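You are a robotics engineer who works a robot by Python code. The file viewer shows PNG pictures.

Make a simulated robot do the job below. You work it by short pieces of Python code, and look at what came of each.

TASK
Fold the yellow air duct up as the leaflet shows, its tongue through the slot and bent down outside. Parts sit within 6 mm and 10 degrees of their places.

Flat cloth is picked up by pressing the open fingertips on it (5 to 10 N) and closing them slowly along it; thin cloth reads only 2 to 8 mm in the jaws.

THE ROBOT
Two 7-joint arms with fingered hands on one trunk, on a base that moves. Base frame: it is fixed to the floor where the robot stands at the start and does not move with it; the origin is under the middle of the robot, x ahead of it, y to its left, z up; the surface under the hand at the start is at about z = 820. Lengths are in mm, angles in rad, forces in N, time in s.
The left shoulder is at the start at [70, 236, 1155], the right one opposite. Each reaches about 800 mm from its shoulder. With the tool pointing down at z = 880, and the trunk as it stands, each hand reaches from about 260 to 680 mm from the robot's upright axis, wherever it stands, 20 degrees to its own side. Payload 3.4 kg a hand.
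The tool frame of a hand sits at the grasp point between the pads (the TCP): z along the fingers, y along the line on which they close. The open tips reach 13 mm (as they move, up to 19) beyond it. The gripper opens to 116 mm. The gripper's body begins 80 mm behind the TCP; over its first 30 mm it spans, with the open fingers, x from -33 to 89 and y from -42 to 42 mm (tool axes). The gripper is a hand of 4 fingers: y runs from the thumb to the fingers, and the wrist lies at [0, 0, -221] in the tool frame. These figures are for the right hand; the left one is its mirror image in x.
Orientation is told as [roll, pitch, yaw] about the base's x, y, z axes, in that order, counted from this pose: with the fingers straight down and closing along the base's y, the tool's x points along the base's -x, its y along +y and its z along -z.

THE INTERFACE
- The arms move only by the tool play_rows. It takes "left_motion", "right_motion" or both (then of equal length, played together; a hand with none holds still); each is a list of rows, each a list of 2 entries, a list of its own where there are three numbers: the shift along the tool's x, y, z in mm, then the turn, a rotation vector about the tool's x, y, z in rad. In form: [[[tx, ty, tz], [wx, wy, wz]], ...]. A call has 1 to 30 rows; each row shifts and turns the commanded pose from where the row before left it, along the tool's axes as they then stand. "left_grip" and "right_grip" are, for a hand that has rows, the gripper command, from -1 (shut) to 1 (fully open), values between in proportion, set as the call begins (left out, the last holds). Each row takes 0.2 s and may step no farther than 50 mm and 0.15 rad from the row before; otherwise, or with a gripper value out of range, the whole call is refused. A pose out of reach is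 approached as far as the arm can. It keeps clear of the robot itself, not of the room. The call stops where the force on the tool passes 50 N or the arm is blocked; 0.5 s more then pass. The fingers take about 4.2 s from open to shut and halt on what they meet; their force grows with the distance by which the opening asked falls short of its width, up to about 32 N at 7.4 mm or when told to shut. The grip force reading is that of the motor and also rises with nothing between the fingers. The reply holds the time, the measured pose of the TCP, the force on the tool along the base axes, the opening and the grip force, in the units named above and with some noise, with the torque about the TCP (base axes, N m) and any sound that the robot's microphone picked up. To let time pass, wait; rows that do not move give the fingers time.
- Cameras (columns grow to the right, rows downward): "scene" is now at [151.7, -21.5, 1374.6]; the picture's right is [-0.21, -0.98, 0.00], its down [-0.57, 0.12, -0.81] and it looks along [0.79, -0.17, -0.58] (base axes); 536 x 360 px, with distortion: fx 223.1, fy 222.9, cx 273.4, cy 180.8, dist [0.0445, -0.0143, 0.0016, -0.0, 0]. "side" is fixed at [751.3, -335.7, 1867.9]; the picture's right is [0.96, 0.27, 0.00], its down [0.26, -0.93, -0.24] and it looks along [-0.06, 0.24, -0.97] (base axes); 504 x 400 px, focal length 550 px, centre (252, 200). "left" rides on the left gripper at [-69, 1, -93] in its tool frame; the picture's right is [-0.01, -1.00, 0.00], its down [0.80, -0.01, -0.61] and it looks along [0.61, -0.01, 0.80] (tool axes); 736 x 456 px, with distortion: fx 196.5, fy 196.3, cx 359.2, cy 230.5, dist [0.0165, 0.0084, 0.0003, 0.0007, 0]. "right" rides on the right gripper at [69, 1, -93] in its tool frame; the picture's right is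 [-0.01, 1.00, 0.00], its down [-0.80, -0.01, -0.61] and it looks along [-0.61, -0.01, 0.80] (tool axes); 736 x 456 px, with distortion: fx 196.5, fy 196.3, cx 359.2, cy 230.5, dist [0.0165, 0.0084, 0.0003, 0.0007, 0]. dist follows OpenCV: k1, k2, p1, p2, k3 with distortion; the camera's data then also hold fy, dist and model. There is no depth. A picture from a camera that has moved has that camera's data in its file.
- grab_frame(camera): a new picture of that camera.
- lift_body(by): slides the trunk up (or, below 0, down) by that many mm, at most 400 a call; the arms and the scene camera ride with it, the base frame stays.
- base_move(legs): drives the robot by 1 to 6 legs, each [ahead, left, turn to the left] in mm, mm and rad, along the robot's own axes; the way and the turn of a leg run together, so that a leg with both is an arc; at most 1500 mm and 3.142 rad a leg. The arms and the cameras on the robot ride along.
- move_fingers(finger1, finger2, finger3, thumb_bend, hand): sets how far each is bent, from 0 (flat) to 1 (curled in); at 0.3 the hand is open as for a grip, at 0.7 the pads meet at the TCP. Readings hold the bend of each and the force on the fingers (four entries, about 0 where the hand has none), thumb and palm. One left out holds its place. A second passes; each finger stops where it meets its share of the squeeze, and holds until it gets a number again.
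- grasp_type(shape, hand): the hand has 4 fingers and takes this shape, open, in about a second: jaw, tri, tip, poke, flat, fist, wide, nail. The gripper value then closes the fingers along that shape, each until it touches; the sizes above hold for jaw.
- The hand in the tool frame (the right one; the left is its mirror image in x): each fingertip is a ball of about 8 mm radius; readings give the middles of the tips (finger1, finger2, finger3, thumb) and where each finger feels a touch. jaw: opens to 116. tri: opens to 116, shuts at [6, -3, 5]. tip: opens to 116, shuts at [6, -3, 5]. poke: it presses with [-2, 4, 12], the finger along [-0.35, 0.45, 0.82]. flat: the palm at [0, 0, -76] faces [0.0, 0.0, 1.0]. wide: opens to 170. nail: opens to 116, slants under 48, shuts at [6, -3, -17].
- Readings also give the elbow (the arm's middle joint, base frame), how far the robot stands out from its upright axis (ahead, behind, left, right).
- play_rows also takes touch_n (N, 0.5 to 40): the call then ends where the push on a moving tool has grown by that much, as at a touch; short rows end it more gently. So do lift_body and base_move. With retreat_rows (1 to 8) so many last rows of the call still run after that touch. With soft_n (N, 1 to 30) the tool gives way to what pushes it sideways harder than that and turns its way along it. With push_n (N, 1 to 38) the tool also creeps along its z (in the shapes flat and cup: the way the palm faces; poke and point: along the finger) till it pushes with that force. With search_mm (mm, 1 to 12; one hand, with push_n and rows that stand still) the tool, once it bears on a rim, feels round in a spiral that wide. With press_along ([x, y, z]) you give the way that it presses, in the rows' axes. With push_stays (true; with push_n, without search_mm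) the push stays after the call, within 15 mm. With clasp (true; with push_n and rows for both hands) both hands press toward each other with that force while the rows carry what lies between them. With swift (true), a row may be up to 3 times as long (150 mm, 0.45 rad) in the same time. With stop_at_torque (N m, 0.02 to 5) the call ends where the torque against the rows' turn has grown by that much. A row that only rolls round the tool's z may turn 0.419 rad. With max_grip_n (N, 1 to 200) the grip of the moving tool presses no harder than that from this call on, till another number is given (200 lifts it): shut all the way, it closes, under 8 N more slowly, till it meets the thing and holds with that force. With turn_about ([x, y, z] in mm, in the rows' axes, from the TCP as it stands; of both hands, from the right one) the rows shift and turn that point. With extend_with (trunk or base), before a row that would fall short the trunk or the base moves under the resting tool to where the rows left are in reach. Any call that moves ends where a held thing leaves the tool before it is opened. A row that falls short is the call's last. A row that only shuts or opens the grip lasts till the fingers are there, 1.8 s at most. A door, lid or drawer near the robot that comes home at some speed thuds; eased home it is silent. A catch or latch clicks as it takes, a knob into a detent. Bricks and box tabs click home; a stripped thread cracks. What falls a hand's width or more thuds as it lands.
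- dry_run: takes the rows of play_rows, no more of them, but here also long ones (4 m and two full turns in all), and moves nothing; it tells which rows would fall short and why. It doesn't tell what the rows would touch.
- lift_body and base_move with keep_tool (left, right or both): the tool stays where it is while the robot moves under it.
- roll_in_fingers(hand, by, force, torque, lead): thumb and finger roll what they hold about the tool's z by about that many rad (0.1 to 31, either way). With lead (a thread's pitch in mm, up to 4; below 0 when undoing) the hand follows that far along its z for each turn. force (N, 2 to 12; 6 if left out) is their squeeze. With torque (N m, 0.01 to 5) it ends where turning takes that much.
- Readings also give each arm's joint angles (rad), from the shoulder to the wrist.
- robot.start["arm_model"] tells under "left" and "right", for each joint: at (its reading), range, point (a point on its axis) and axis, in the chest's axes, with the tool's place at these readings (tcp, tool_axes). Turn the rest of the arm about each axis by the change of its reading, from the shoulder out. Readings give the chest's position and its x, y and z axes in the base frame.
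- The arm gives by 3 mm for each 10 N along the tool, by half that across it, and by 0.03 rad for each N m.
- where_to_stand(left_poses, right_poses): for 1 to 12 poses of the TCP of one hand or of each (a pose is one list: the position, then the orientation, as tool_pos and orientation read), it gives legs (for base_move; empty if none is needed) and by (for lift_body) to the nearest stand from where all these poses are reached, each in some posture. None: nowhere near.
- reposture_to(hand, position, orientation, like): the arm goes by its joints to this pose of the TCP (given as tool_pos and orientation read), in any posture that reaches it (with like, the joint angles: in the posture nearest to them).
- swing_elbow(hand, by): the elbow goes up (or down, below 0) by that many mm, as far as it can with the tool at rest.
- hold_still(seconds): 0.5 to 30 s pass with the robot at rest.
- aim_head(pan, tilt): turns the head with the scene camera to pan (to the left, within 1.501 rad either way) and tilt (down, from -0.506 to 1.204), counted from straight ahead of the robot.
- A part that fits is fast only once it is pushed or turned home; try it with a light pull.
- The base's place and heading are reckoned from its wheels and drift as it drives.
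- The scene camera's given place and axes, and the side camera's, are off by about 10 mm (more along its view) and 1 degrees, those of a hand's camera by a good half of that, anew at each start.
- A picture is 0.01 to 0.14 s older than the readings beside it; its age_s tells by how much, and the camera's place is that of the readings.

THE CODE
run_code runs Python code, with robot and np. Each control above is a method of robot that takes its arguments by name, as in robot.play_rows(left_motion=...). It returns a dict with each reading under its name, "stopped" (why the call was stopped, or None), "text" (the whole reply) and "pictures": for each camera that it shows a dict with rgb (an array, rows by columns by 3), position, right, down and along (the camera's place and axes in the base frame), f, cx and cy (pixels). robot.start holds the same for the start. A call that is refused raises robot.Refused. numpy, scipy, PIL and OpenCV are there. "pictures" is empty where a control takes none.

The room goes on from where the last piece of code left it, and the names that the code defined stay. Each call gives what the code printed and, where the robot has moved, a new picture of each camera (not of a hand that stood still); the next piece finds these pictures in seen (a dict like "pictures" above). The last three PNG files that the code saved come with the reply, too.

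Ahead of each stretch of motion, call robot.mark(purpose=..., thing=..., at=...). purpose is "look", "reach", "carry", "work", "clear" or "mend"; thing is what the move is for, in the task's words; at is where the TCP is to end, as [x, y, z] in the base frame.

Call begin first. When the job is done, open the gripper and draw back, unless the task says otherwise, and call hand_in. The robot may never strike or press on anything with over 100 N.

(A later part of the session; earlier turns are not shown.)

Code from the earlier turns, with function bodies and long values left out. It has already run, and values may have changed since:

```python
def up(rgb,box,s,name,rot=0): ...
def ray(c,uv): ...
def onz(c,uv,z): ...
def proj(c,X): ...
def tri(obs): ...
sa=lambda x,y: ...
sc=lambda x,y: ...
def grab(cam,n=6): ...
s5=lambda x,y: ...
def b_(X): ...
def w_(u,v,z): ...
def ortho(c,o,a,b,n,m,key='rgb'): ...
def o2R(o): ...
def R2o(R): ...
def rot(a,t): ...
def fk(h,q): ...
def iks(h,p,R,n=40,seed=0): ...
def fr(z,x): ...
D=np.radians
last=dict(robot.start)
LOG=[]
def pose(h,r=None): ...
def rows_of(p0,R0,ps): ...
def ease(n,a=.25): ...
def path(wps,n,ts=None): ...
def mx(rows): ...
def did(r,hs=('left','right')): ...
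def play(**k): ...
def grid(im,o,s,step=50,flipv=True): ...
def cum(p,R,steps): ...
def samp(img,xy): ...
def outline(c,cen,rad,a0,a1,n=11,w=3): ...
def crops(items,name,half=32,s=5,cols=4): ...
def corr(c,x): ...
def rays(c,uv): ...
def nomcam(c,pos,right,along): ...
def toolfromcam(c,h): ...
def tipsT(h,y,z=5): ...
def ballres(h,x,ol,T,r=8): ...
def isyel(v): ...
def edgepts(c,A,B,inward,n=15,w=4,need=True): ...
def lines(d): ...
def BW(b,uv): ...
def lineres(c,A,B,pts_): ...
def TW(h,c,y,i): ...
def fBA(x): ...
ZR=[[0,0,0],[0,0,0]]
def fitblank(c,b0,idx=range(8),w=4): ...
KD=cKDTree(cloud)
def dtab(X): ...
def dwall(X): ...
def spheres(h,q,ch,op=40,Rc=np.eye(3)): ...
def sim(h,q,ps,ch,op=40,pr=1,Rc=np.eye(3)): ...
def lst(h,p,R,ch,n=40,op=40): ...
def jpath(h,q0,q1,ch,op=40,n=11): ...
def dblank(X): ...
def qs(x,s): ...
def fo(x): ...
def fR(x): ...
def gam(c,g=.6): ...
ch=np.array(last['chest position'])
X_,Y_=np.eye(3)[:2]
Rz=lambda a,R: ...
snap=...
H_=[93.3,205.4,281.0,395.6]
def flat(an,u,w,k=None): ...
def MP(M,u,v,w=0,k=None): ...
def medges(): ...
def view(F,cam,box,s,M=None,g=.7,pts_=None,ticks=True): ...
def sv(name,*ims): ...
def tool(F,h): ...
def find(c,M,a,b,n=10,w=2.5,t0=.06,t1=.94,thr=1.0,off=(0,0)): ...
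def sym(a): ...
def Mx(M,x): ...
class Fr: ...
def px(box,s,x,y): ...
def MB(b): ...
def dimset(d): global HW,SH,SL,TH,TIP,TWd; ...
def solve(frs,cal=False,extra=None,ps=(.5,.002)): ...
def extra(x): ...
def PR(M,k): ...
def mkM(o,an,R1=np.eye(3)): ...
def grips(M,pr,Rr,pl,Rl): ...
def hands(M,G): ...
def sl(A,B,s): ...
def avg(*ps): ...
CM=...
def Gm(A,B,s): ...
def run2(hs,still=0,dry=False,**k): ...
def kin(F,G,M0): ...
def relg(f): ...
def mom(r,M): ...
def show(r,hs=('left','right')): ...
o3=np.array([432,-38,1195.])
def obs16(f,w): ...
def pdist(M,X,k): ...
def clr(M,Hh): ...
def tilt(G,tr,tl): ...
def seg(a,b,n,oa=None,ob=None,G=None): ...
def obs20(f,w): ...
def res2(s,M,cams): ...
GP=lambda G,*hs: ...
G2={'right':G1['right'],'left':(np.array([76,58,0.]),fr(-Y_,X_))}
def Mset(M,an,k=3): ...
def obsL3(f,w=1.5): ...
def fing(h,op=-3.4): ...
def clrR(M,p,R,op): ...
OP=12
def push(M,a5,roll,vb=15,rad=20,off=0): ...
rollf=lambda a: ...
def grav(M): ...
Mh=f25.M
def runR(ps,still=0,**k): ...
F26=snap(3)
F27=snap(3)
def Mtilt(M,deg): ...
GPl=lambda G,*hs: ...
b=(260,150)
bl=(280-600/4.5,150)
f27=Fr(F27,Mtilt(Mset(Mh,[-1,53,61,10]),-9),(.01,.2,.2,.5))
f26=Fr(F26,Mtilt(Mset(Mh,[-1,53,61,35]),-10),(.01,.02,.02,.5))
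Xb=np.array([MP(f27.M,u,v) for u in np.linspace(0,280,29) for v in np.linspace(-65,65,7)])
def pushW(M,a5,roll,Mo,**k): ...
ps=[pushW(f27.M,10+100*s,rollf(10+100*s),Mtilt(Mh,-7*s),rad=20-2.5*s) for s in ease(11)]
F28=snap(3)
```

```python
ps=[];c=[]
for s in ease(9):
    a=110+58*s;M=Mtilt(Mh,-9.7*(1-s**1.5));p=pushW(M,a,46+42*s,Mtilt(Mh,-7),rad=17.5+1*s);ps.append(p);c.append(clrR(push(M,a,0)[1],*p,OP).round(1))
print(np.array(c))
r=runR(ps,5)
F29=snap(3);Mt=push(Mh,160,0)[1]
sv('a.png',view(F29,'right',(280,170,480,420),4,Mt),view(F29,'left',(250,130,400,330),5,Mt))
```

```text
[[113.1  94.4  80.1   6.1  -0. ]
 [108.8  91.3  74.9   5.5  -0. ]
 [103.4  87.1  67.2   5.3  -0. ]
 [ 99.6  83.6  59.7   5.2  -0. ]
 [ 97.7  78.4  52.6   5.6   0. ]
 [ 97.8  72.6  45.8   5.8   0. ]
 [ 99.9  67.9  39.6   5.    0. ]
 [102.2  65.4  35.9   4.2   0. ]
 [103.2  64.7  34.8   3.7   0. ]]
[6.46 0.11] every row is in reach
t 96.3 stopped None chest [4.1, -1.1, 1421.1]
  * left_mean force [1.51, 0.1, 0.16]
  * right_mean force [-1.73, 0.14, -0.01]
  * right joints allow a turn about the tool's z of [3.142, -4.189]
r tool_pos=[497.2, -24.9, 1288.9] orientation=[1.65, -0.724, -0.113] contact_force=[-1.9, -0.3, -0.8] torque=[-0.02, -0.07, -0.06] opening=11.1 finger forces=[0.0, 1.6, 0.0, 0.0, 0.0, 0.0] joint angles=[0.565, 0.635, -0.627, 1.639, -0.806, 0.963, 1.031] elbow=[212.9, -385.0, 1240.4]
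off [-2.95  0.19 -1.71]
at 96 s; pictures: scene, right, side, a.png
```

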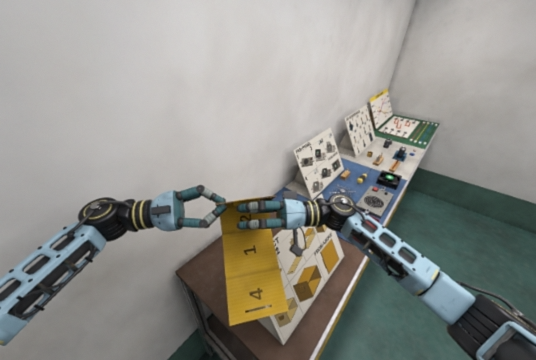

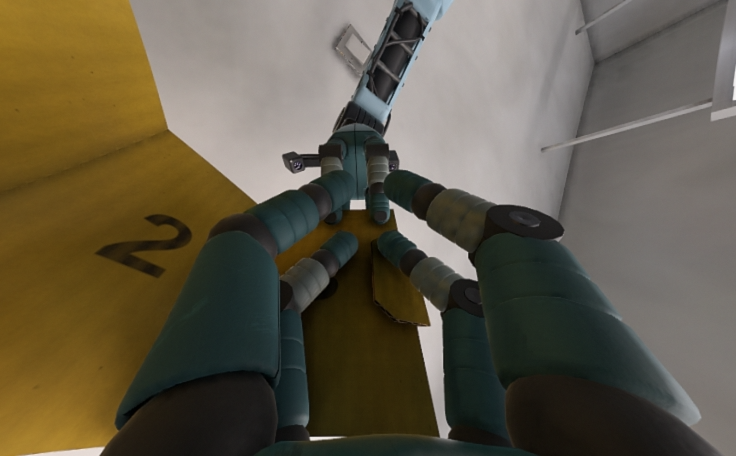

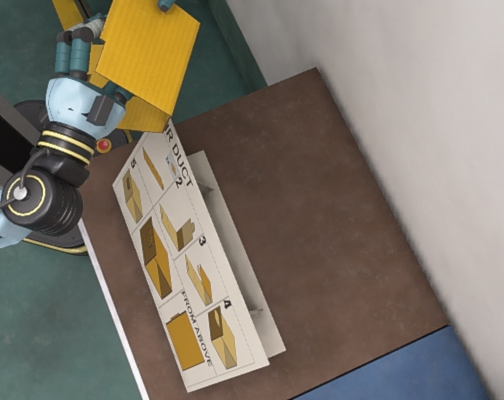

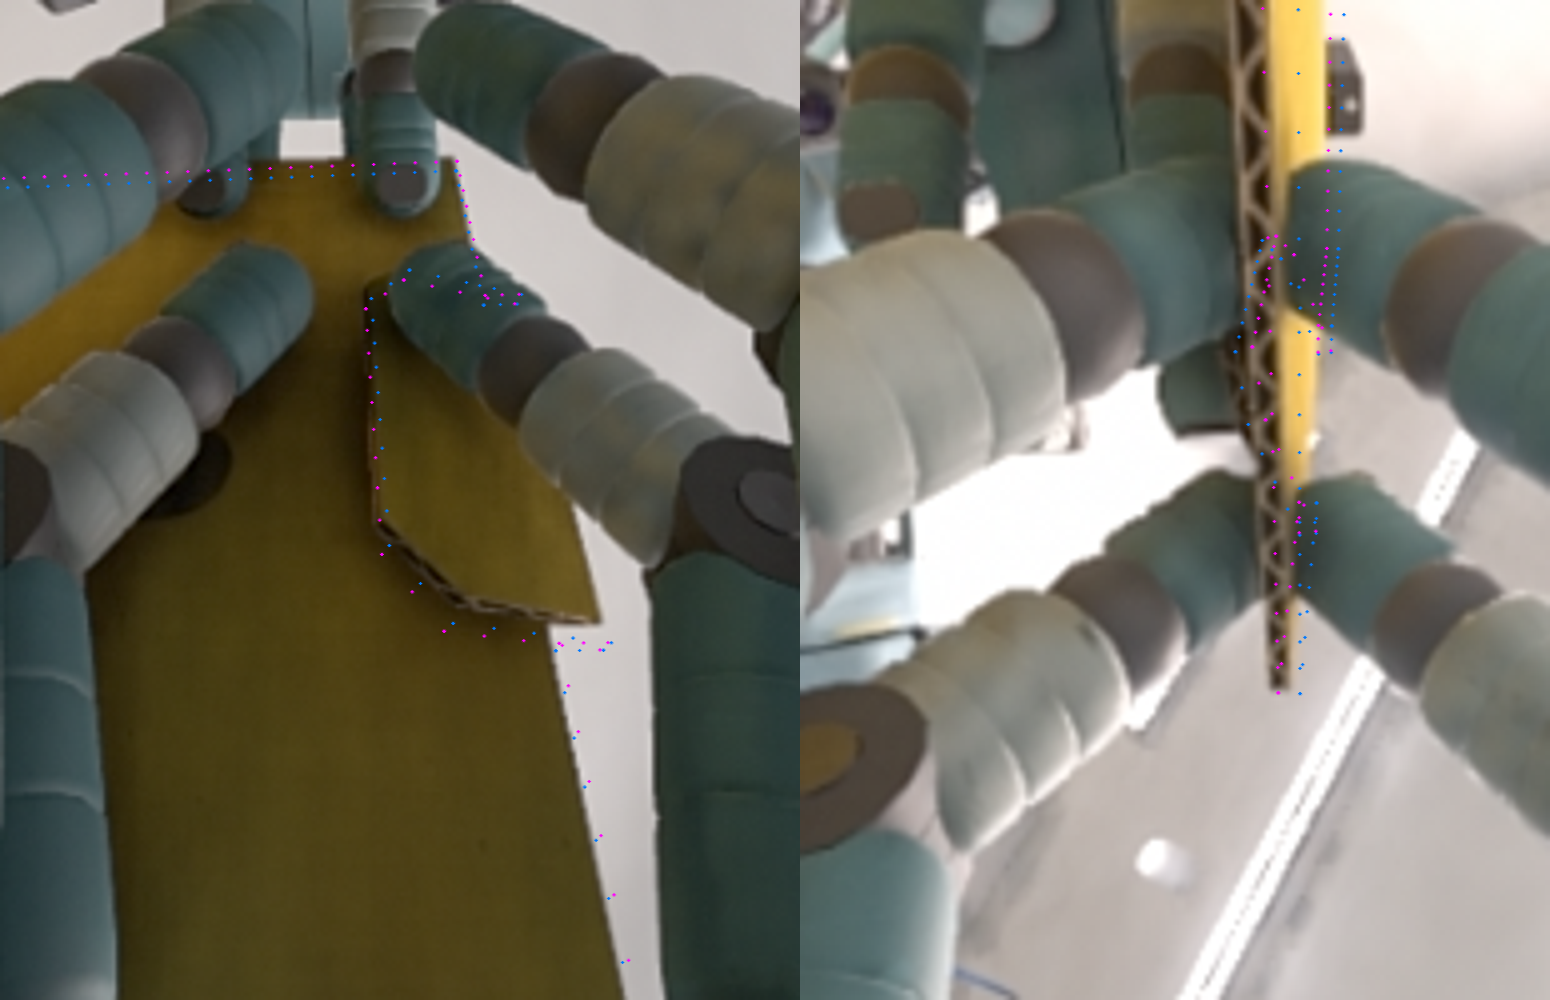

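```python
G3={'right':(np.array([26.,-59,0]),fr(Y_,-X_)),'left':G2['left']}
Mh2=Mset(Mh,[-1,54,61,90]);tg=hands(Mh2,G3)['right'];pre=(tg[0]-36*tg[1][:,2],tg[1])
w1=pushW(Mh,120,80,Mtilt(Mh,-5),rad=20,vb=2);w2=pushW(Mh,82,72,Mtilt(Mh,-3),rad=27,vb=-25)
wp=[CM['right'],w1,w2,((w2[0]+pre[0])/2+[0,-22,15],sl(w2[1],pre[1],.5)),pre]
ps=path(wp,15,ts=np.array([0,.2,.4,.7,1]));print(np.array([clrR(Mh2,*p,OP+2*i)[:4].min() for i,p in enumerate(ps)]))
Q=sim('right',last['right_joint angles'],ps,ch,40,7)
robot.mark(purpose='reach',thing='yellow air duct, panel 4',at=tg[0].tolist())
r=runR(ps,right_grip=-0.55)
F30=snap()
sv('a.png',view(F30,'right',(280,30,640,400),2.5,Mh2),view(F30,'left',(0,0,400,330),2.5,Mh2))
```

```text
[ 4.36  6.23  8.93 12.77 16.81 22.14 30.44 46.35 62.41 48.57 30.7  17.14 18.75 25.29 28.68]
0 [ 0.57  0.64 -0.62  1.62 -0.8   0.98  1.04] err 0.000 elb [ 214. -381. 1241.] tab 395 leaf 141 wall 323
7 [ 0.44  0.91 -0.55  1.75 -0.63  1.09  1.26] err 0.000 elb [ 169. -439. 1269.] tab 392 leaf 170 wall 409
14 [ 0.17  0.88 -0.59  1.52 -0.62  1.27  0.91] err 0.000 elb [ 125. -433. 1242.] tab 237 leaf 129 wall 479
[36.35  0.07] every row is in reach
t 99.8 stopped None chest [2.0, -0.5, 1421.5]
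  * right joints allow a turn about the tool's z of [2.269, -4.189]
r tool_pos=[391.6, -142.2, 1123.0] orientation=[1.543, -0.336, 0.031] contact_force=[-0.7, -0.2, -0.5] torque=[0.03, -0.02, -0.03] opening=25.5 finger forces=[0.0, 0.1, 0.0, 0.1, 0.1, 0.0] joint angles=[0.147, 0.888, -0.579, 1.548, -0.625, 1.251, 0.904] elbow=[119.1, -440.3, 1241.8]
off [-2.6  -2.84 -2.4 ]
at 100 s; pictures: scene, right, side, a.png
```

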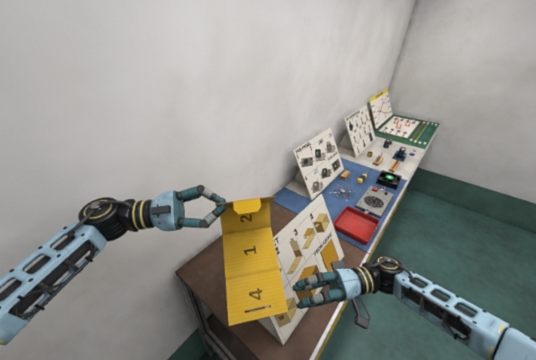

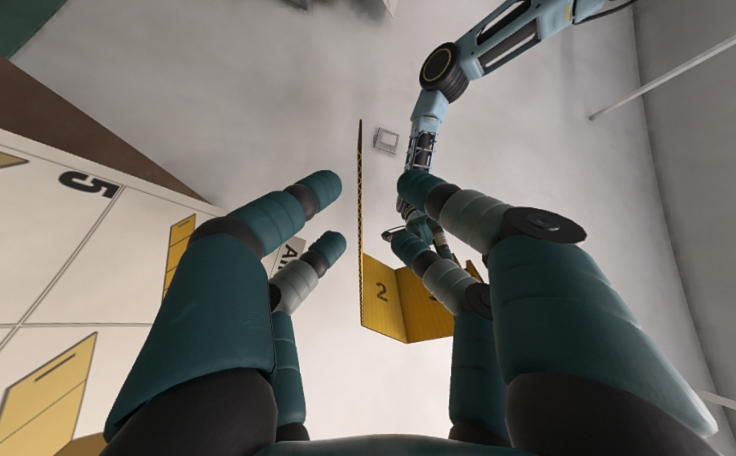

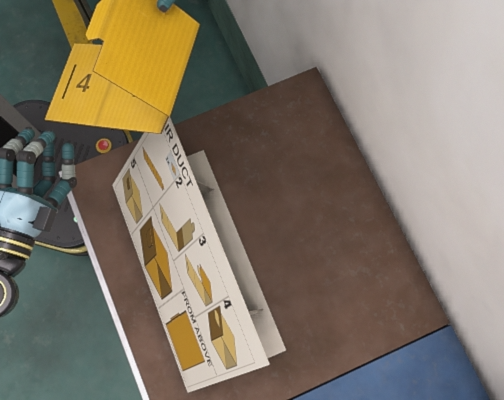

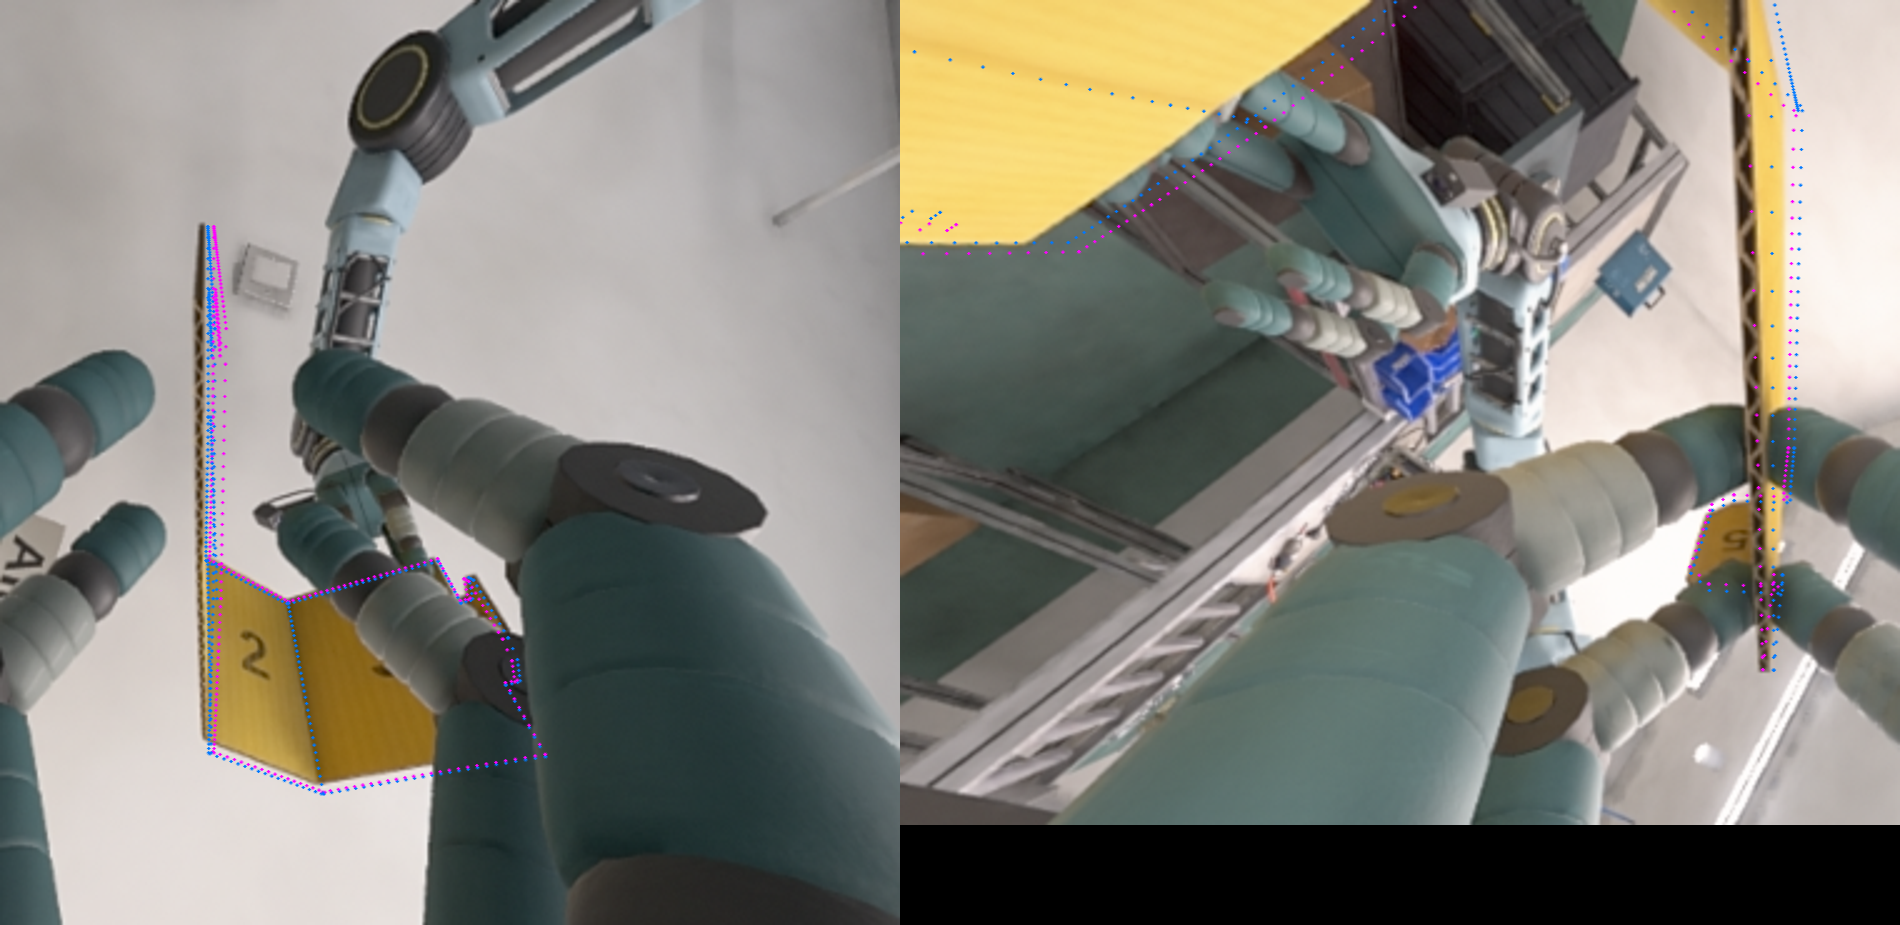

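```python
f30=Fr(F30,Mset(Mh2,[-1,53,60,88]),(.05,.2,.2,.3));f30.gp=GPl(G2,'left');b=(280,30);bl=(-360,0)
f30.p('right','(0,W,0,0)',px(b,2.5,203,224),.5);f30.p('right','(H2,-W,0,1)',px(b,2.5,205,738),1);f30.p('right','(H3,-W,0,2)',px(b,2.5,320,782),1);f30.p('right','(SH,W,0,3)',px(b,2.5,436,560),1);f30.p('left','(0,-W,t,0)',px(bl,2.5,1027,244),.7);f30.p('left','(SH,W,0,3)',px(bl,2.5,1764,671),.5);solve([f30])
obsL3(f30);f30.e('left','(TIP,-20,t,4)','(TIP,20,t,4)',w=3);f30.e('right','(0,-W,-t,0)','(H1,-W,-t,0)');f30.e('left','(0,-W,t,0)','(H1,-W,t,0)',w=2)
f30.e('scene','(0,-W,t,0)','(0,W,t,0)',w=2,sig=.5);f30.e('scene','(0,W,t,0)','(H1,W,t,0)',w=2,sig=.5);f30.e('scene','(0,-W,t,0)','(H1,-W,t,0)',w=2,sig=.5)
for a,b_2 in [('(0,-W,t,0)','(0,W,t,0)'),('(0,-W,t,0)','(H1,-W,t,0)'),('(H1,-W,t,1)','(H2,-W,t,1)')]: f30.e('side',a,b_2,w=2.5,sig=.5)
solve([f30]);relg(f30)
sv('a.png',view(F30,'right',(440,240,500,300),10,f30.M),view(F30,'left',(305,190,365,250),10,f30.M),view(F30,'side',(70,0,130,60),10,f30.M))
```

```text
angles [-1.1  54.61 59.9  88.  ] med 0.29 {'left': [0.2, 0.0, -0.2, 0.4, -0.5, 0.4], 'right': [0.3, 0.2, -0.3, -1.0, 1.0, 0.4]}
angles [ 0.26 55.05 59.2  79.84] med 0.36 {'left': [0.2, 0.3, -0.3, 0.1, 1.9, 1.6], 'right': [-0.7, 0.4, -0.2, -2.4, 0.5, -0.6], 'scene': [0.0, -0.2, 0.0, 3.2, 0.5, 0.2]}
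right [  25.9  -102.12    3.58] [-0.78 -0.42  1.26]
left [76.4  56.86 -0.26] [-0.36  0.27  0.05]
o [ 455.    -36.68 1142.01] R1 [ -0.09 -19.18   0.34]
at 100 s; pictures: a.png
```

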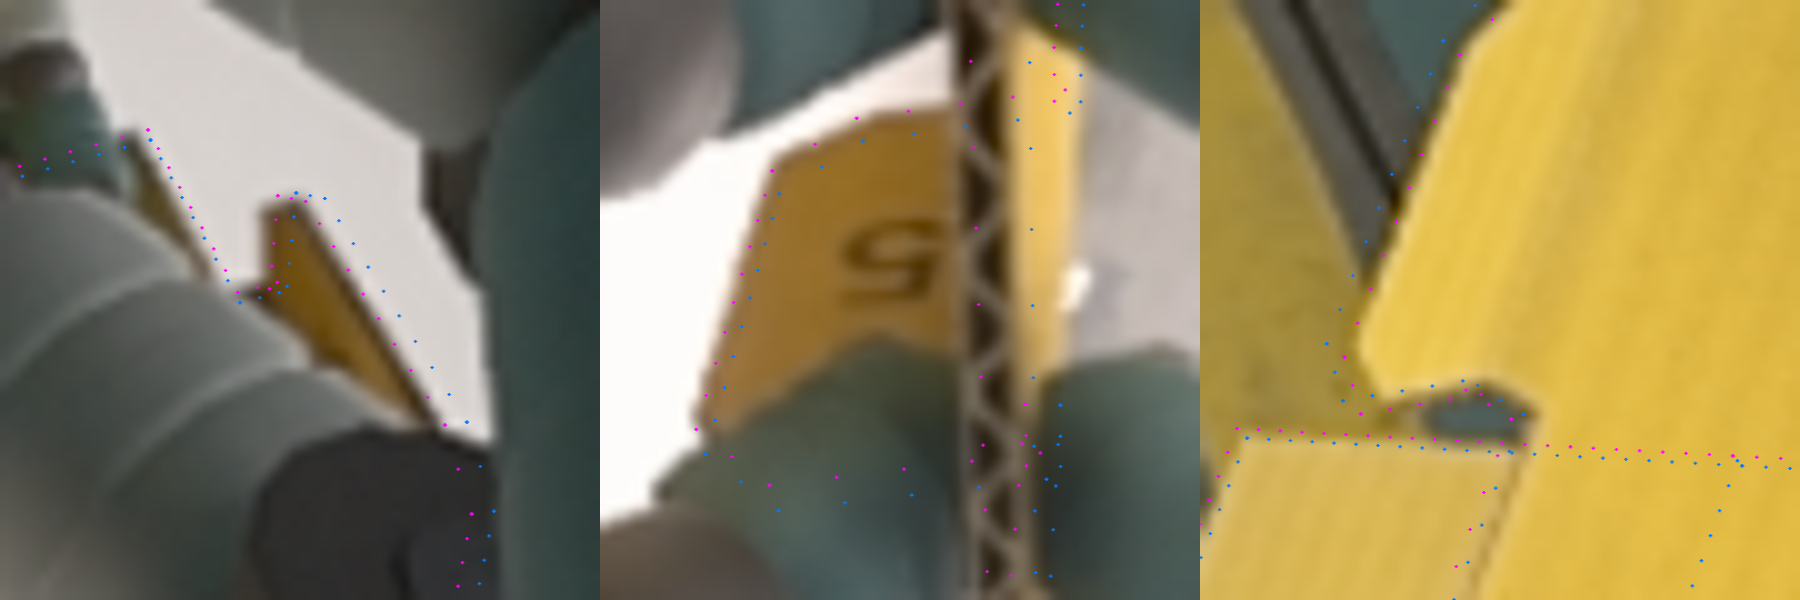

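```python
f29=Fr(F29,Mset(Mtilt(Mh,-3),[-1,55,59,160]),(.01,.05,.05,.5));f29.gp=GPl(G2,'left');b=(280,170)
f29.p('right','(SH,W,t,3)',px(b,4,454,160),.7);f29.p('right','(TIP,-20,0,4)',px(b,4,376,521),1);f29.p('right','(H2,W,t,1)',(168,129),1.5);f29.p('left','(SH,W,0,3)',px((250-160,130),5,1281,690),.5)
f29.l('right','(SH,-T,t,3)','(SH,-W,t,3)',[px(b,4,549,630),px(b,4,623,995)],.5);f29.l('right','(H5,-T,0,4)','(412,-T,0,4)',[px(b,4,462,602),px(b,4,540,613),px(b,4,590,621)],.4);f29.l('right','(TIP,-T,t,4)','(TIP,T,t,4)',[px(b,4,363,300),px(b,4,372,510)],.5)
solve([f29]);obsL3(f29,2.5);f29.e('right','(H3,-W,t,3)','(SH,-W,t,3)',w=8,t0=.6,t1=.8,n=4);solve([f29]);relg(f29)
sv('a.png',view(F29,'right',(340,190,450,340),7,f29.M),view(F29,'left',(305,180,365,280),10,f29.M))
sv('b.png',view(F30,'right',(440,240,500,300),10),view(F30,'scene',(215,180,285,240),10,f30.M),view(F30,'side',(70,0,130,60),10))
```

```text
angles [ -1.01  54.29  59.7  158.58] med 0.57 {'left': [0.4, 0.5, -0.1, -0.8, 0.6, -0.2], 'right': [-0.1, 0.3, -0.6, -0.6, -0.2, -0.2]}
angles [ -1.02  53.76  60.52 158.88] med 0.65 {'left': [0.4, 0.5, -0.2, -0.6, 0.3, -0.2], 'right': [-0.1, 0.4, -1.2, -0.6, -0.2, -0.1]}
right [185.25  11.74 123.4 ] [  1.   -22.27  -5.77]
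left [76.64 56.34 -0.38] [-0.86 -0.61  0.35]
o [ 451.89  -37.65 1142.99] R1 [ -0.15 -18.32   1.07]
at 100 s; pictures: a.png, b.png
```

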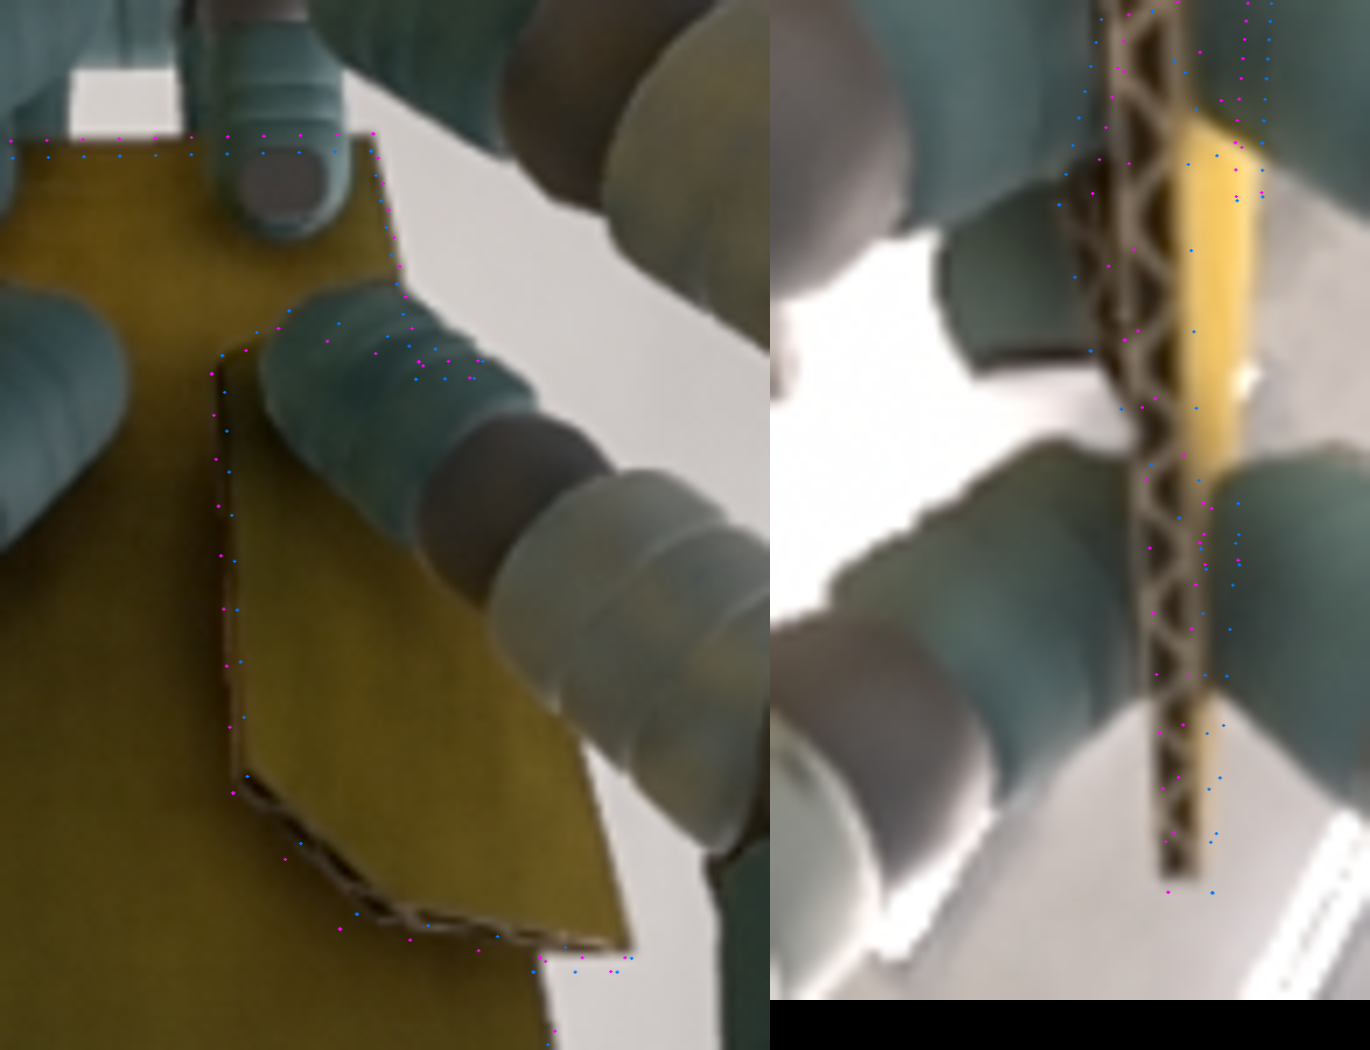

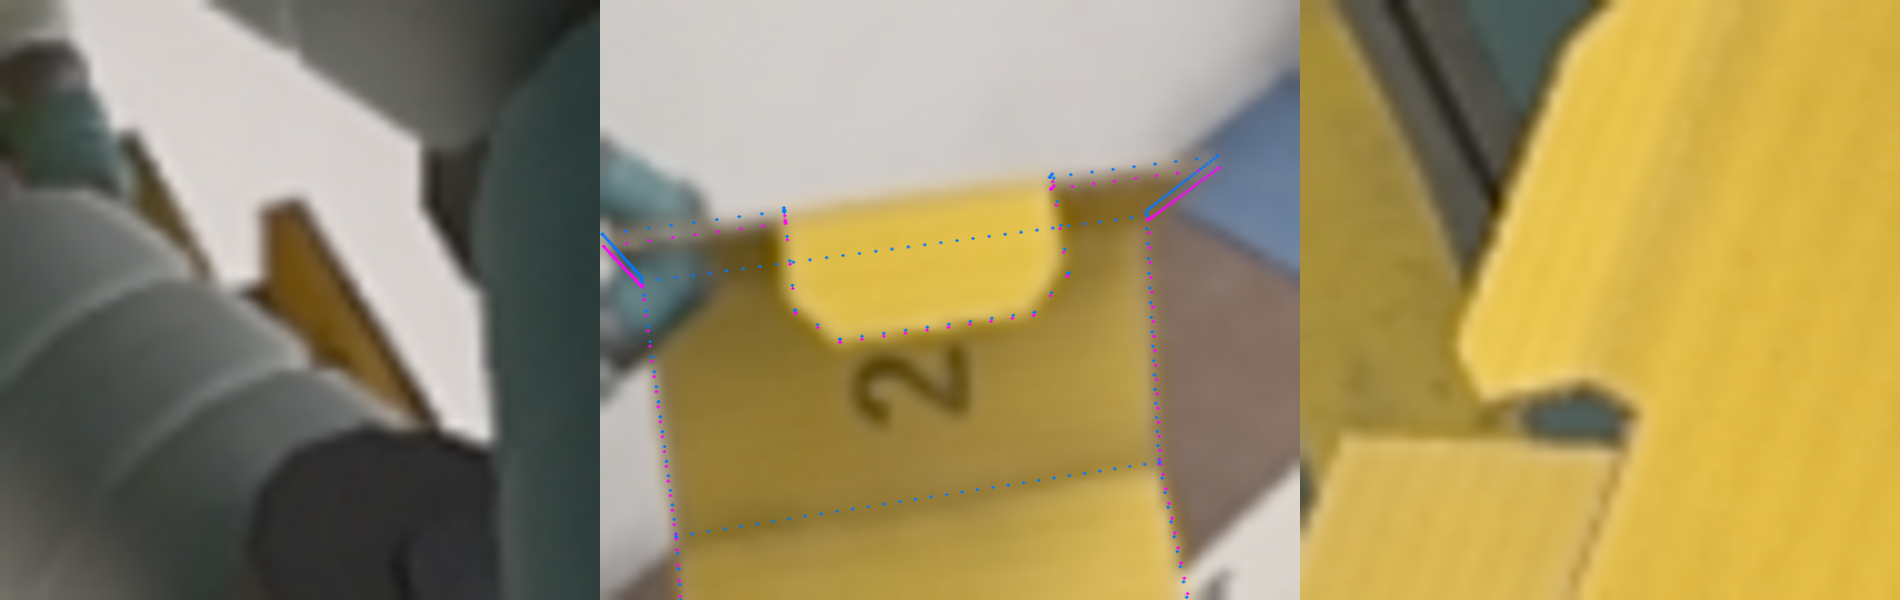

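```python
CM['right']=avg(tool(F30,'right'),pose('right'));tg=hands(f30.M,G3)['right'];tg=(tg[0]+1.5*tg[1][:,2],tg[1])
r=runR(path([CM['right'],tg],5),right_grip=-0.75)
r=play(right_motion=[ZR]*3,right_grip=-1,max_grip_n=22)
F31=snap(3)
for h in CM: CM[h]=avg(tool(F31,h),pose(h),pose(h,LOG[-2]))
g=grips(f30.M,*CM['right'],*CM['left']);print(g['right'][0],g['left'][0])
sv('a.png',view(F31,'right',(280,30,640,400),2.5,f30.M),view(F31,'left',(0,0,400,330),2.5,f30.M))
G3={h:(g[h][0]*[1,1,0],G3[h][1]) for h in g}
for a in ([140,62,68],[146,62,68],[150,62,68],[154,62,68],[90,62,68],[110,62,68]):
    M=mkM(o3,a+[82]);print(a,clr(M,hands(M,G3)))
```

```text
[12.16  0.01] every row is in reach
t 101.3 stopped None chest [2.1, -0.2, 1421.5]
  * right joints allow a turn about the tool's z of [2.443, -4.189]
r tool_pos=[391.7, -96.2, 1120.3] orientation=[1.567, -0.33, 0.015] contact_force=[-0.1, 0.5, -0.7] torque=[0.01, 0.01, 0.0] opening=15.3 finger forces=[0.0, 0.0, 0.0, 0.1, 0.0, 0.1] joint angles=[0.166, 0.808, -0.634, 1.583, -0.668, 1.152, 0.927] elbow=[127.2, -420.9, 1223.9]
off [-0.62 -1.61 -0.25]
t 102.7 stopped None chest [2.0, -0.3, 1421.5]
  * left_mean force [-0.21, 0.18, -0.02]
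  * right_mean force [0.15, -0.14, 0.3]
  * right joints allow a turn about the tool's z of [2.443, -4.189]
r tool_pos=[391.7, -96.2, 1120.2] orientation=[1.567, -0.332, 0.014] contact_force=[0.0, -0.1, 0.7] torque=[0.04, -0.09, 0.01] opening=0.0 finger forces=[21.0, 21.2, 20.4, 0.1, 21.7, 0.1] joint angles=[0.166, 0.808, -0.634, 1.583, -0.668, 1.15, 0.927] elbow=[127.2, -420.9, 1223.9]
[ 25.7  -58.52  -0.19] [75.48 56.19 -0.28]
[140, 62, 68] [ 6.84 21.93 62.21]
[146, 62, 68] [ 2.25 21.93 62.58]
[150, 62, 68] [-0.48 21.93 63.43]
[154, 62, 68] [-3.25 21.93 64.65]
[90, 62, 68] [37.98 21.93 66.5 ]
[110, 62, 68] [28.3  21.93 54.38]
at 103 s; pictures: scene, right, side, a.png
```

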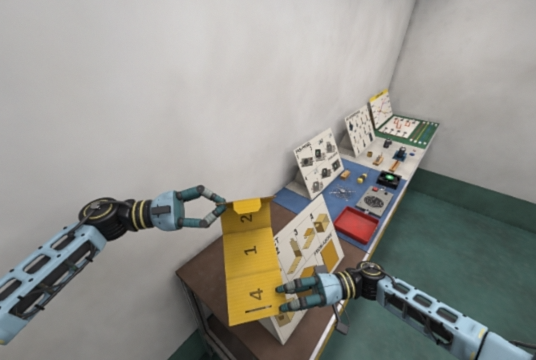

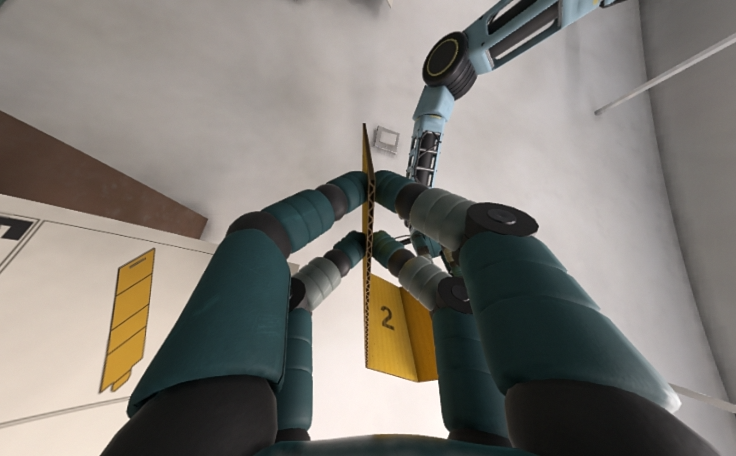

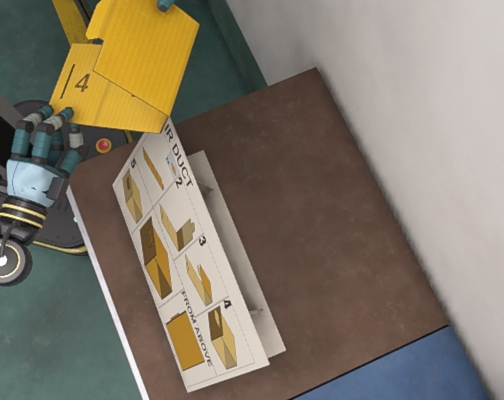

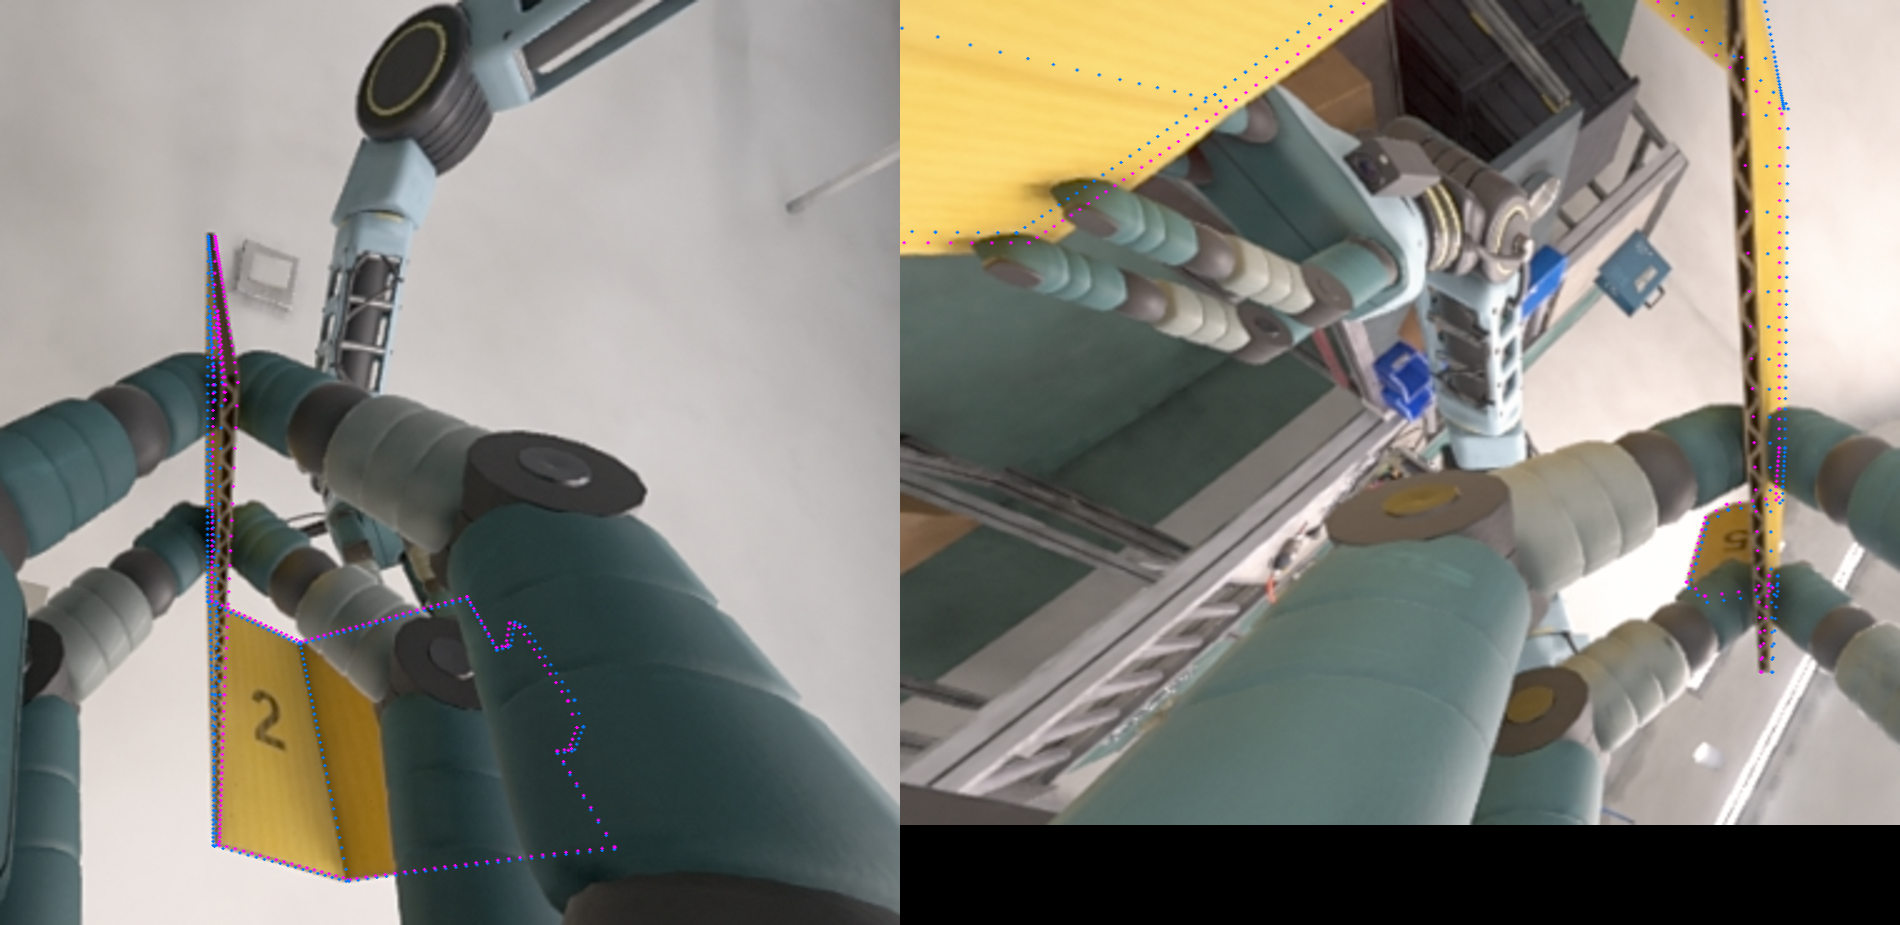

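```python
def state(M): return MP(M,H_[0],0,0,0),np.degrees(M[2]),PR(M,1)
def blend(Ms,G,n0=.35):
    x0=hands(Ms[0],G);out=[];c=[]
    for i,M in enumerate(Ms[1:]):
        x=hands(M,G);c.append(clr(M,x));b=max(0,1-(i+1)/(len(Ms)-1)/n0)
        out.append({h:(x[h][0]+(CM[h][0]-x0[h][0])*b,sl(np.eye(3),CM[h][1]@x0[h][1].T,b)@x[h][1]) for h in x})
    print('clear',np.min(c,0),'start off',{h:CM[h][0]-x0[h][0] for h in x0});return out
def lin(Ma,Mb,n):
    oa,aa,Ra=state(Ma);ob,ab,Rb=state(Mb);return [mkM(oa+(ob-oa)*s,aa+(ab-aa)*s,sl(Ra,Rb,s)) for s in np.r_[0,ease(n)]]
Ry=lambda d: rot(Y_,-D(d))
Mb=mkM([445,-37,1142],[154,58,58,82],Ry(52))
hs=blend(lin(f30.M,Mb,20),G3)
robot.mark(purpose='work',thing='yellow air duct: crease the fold of panel 4',at=hs[-1]['right'][0].tolist())
r=run2(hs,still=5)
F32=snap();M32=kin(F32,G3,Mb);mom(r,M32)
sv('a.png',view(F32,'right',(280,30,640,400),2.5,M32),view(F32,'left',(0,0,400,330),2.5,M32))
```

```text
clear [-3.25 21.93 71.55] start off {'right': array([ 0.06, -0.  , -0.18]), 'left': array([0.2 , 0.  , 0.19])}
{'left_motion': array([7.79, 0.04]), 'right_motion': array([9.39, 0.14])}
every row is in reach
t 107.9 stopped None chest [1.8, -0.2, 1421.2]
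  * left_mean force [1.32, -2.56, -0.02]
  * right_mean force [-1.44, 1.98, 2.38]
  * left joints allow a turn about the tool's z of [2.269, -5.236]
  * right joints allow a turn about the tool's z of [0.0, -6.283]
l tool_pos=[415.1, 19.2, 1315.1] orientation=[-1.57, 0.22, 0.004] contact_force=[1.6, -1.9, -0.2] torque=[0.08, 0.13, 0.13] opening=0.0 finger forces=[21.9, 19.4, 21.3, 0.1, 18.0, 0.1] joint angles=[0.508, 0.871, -0.665, 2.014, -0.775, 0.812, -1.052] elbow=[182.3, 435.2, 1268.6]
r tool_pos=[457.9, -92.6, 1207.4] orientation=[-1.584, 1.368, 3.126] contact_force=[-1.0, 1.6, 1.3] torque=[-0.05, -0.22, -0.05] opening=0.0 finger forces=[18.6, 29.2, 18.6, 0.0, 22.3, 0.1] joint angles=[0.771, 0.984, -1.178, 1.585, -0.246, 1.018, 3.005] elbow=[198.9, -449.1, 1304.2]
right off [-1.01  2.92 -0.04] [ 0.15 -0.38 -0.15]
left off [ 1.06  0.01 -0.78] [0.04 0.61 0.22]
kin [151.07  62.04  55.87  82.  ] [-0.   0.9  0.  -0.4 -1.1  0.   0.  -0.9 -0.   0.4  1.6  0. ]
moments mNm [[343.0, 350.0], [48.0, 254.0], [17.0, 160.0]] mean [347. 151.  89.] F [ 1.38 -2.27 -1.2 ]
at 108 s; pictures: scene, right, left, side, a.png
```

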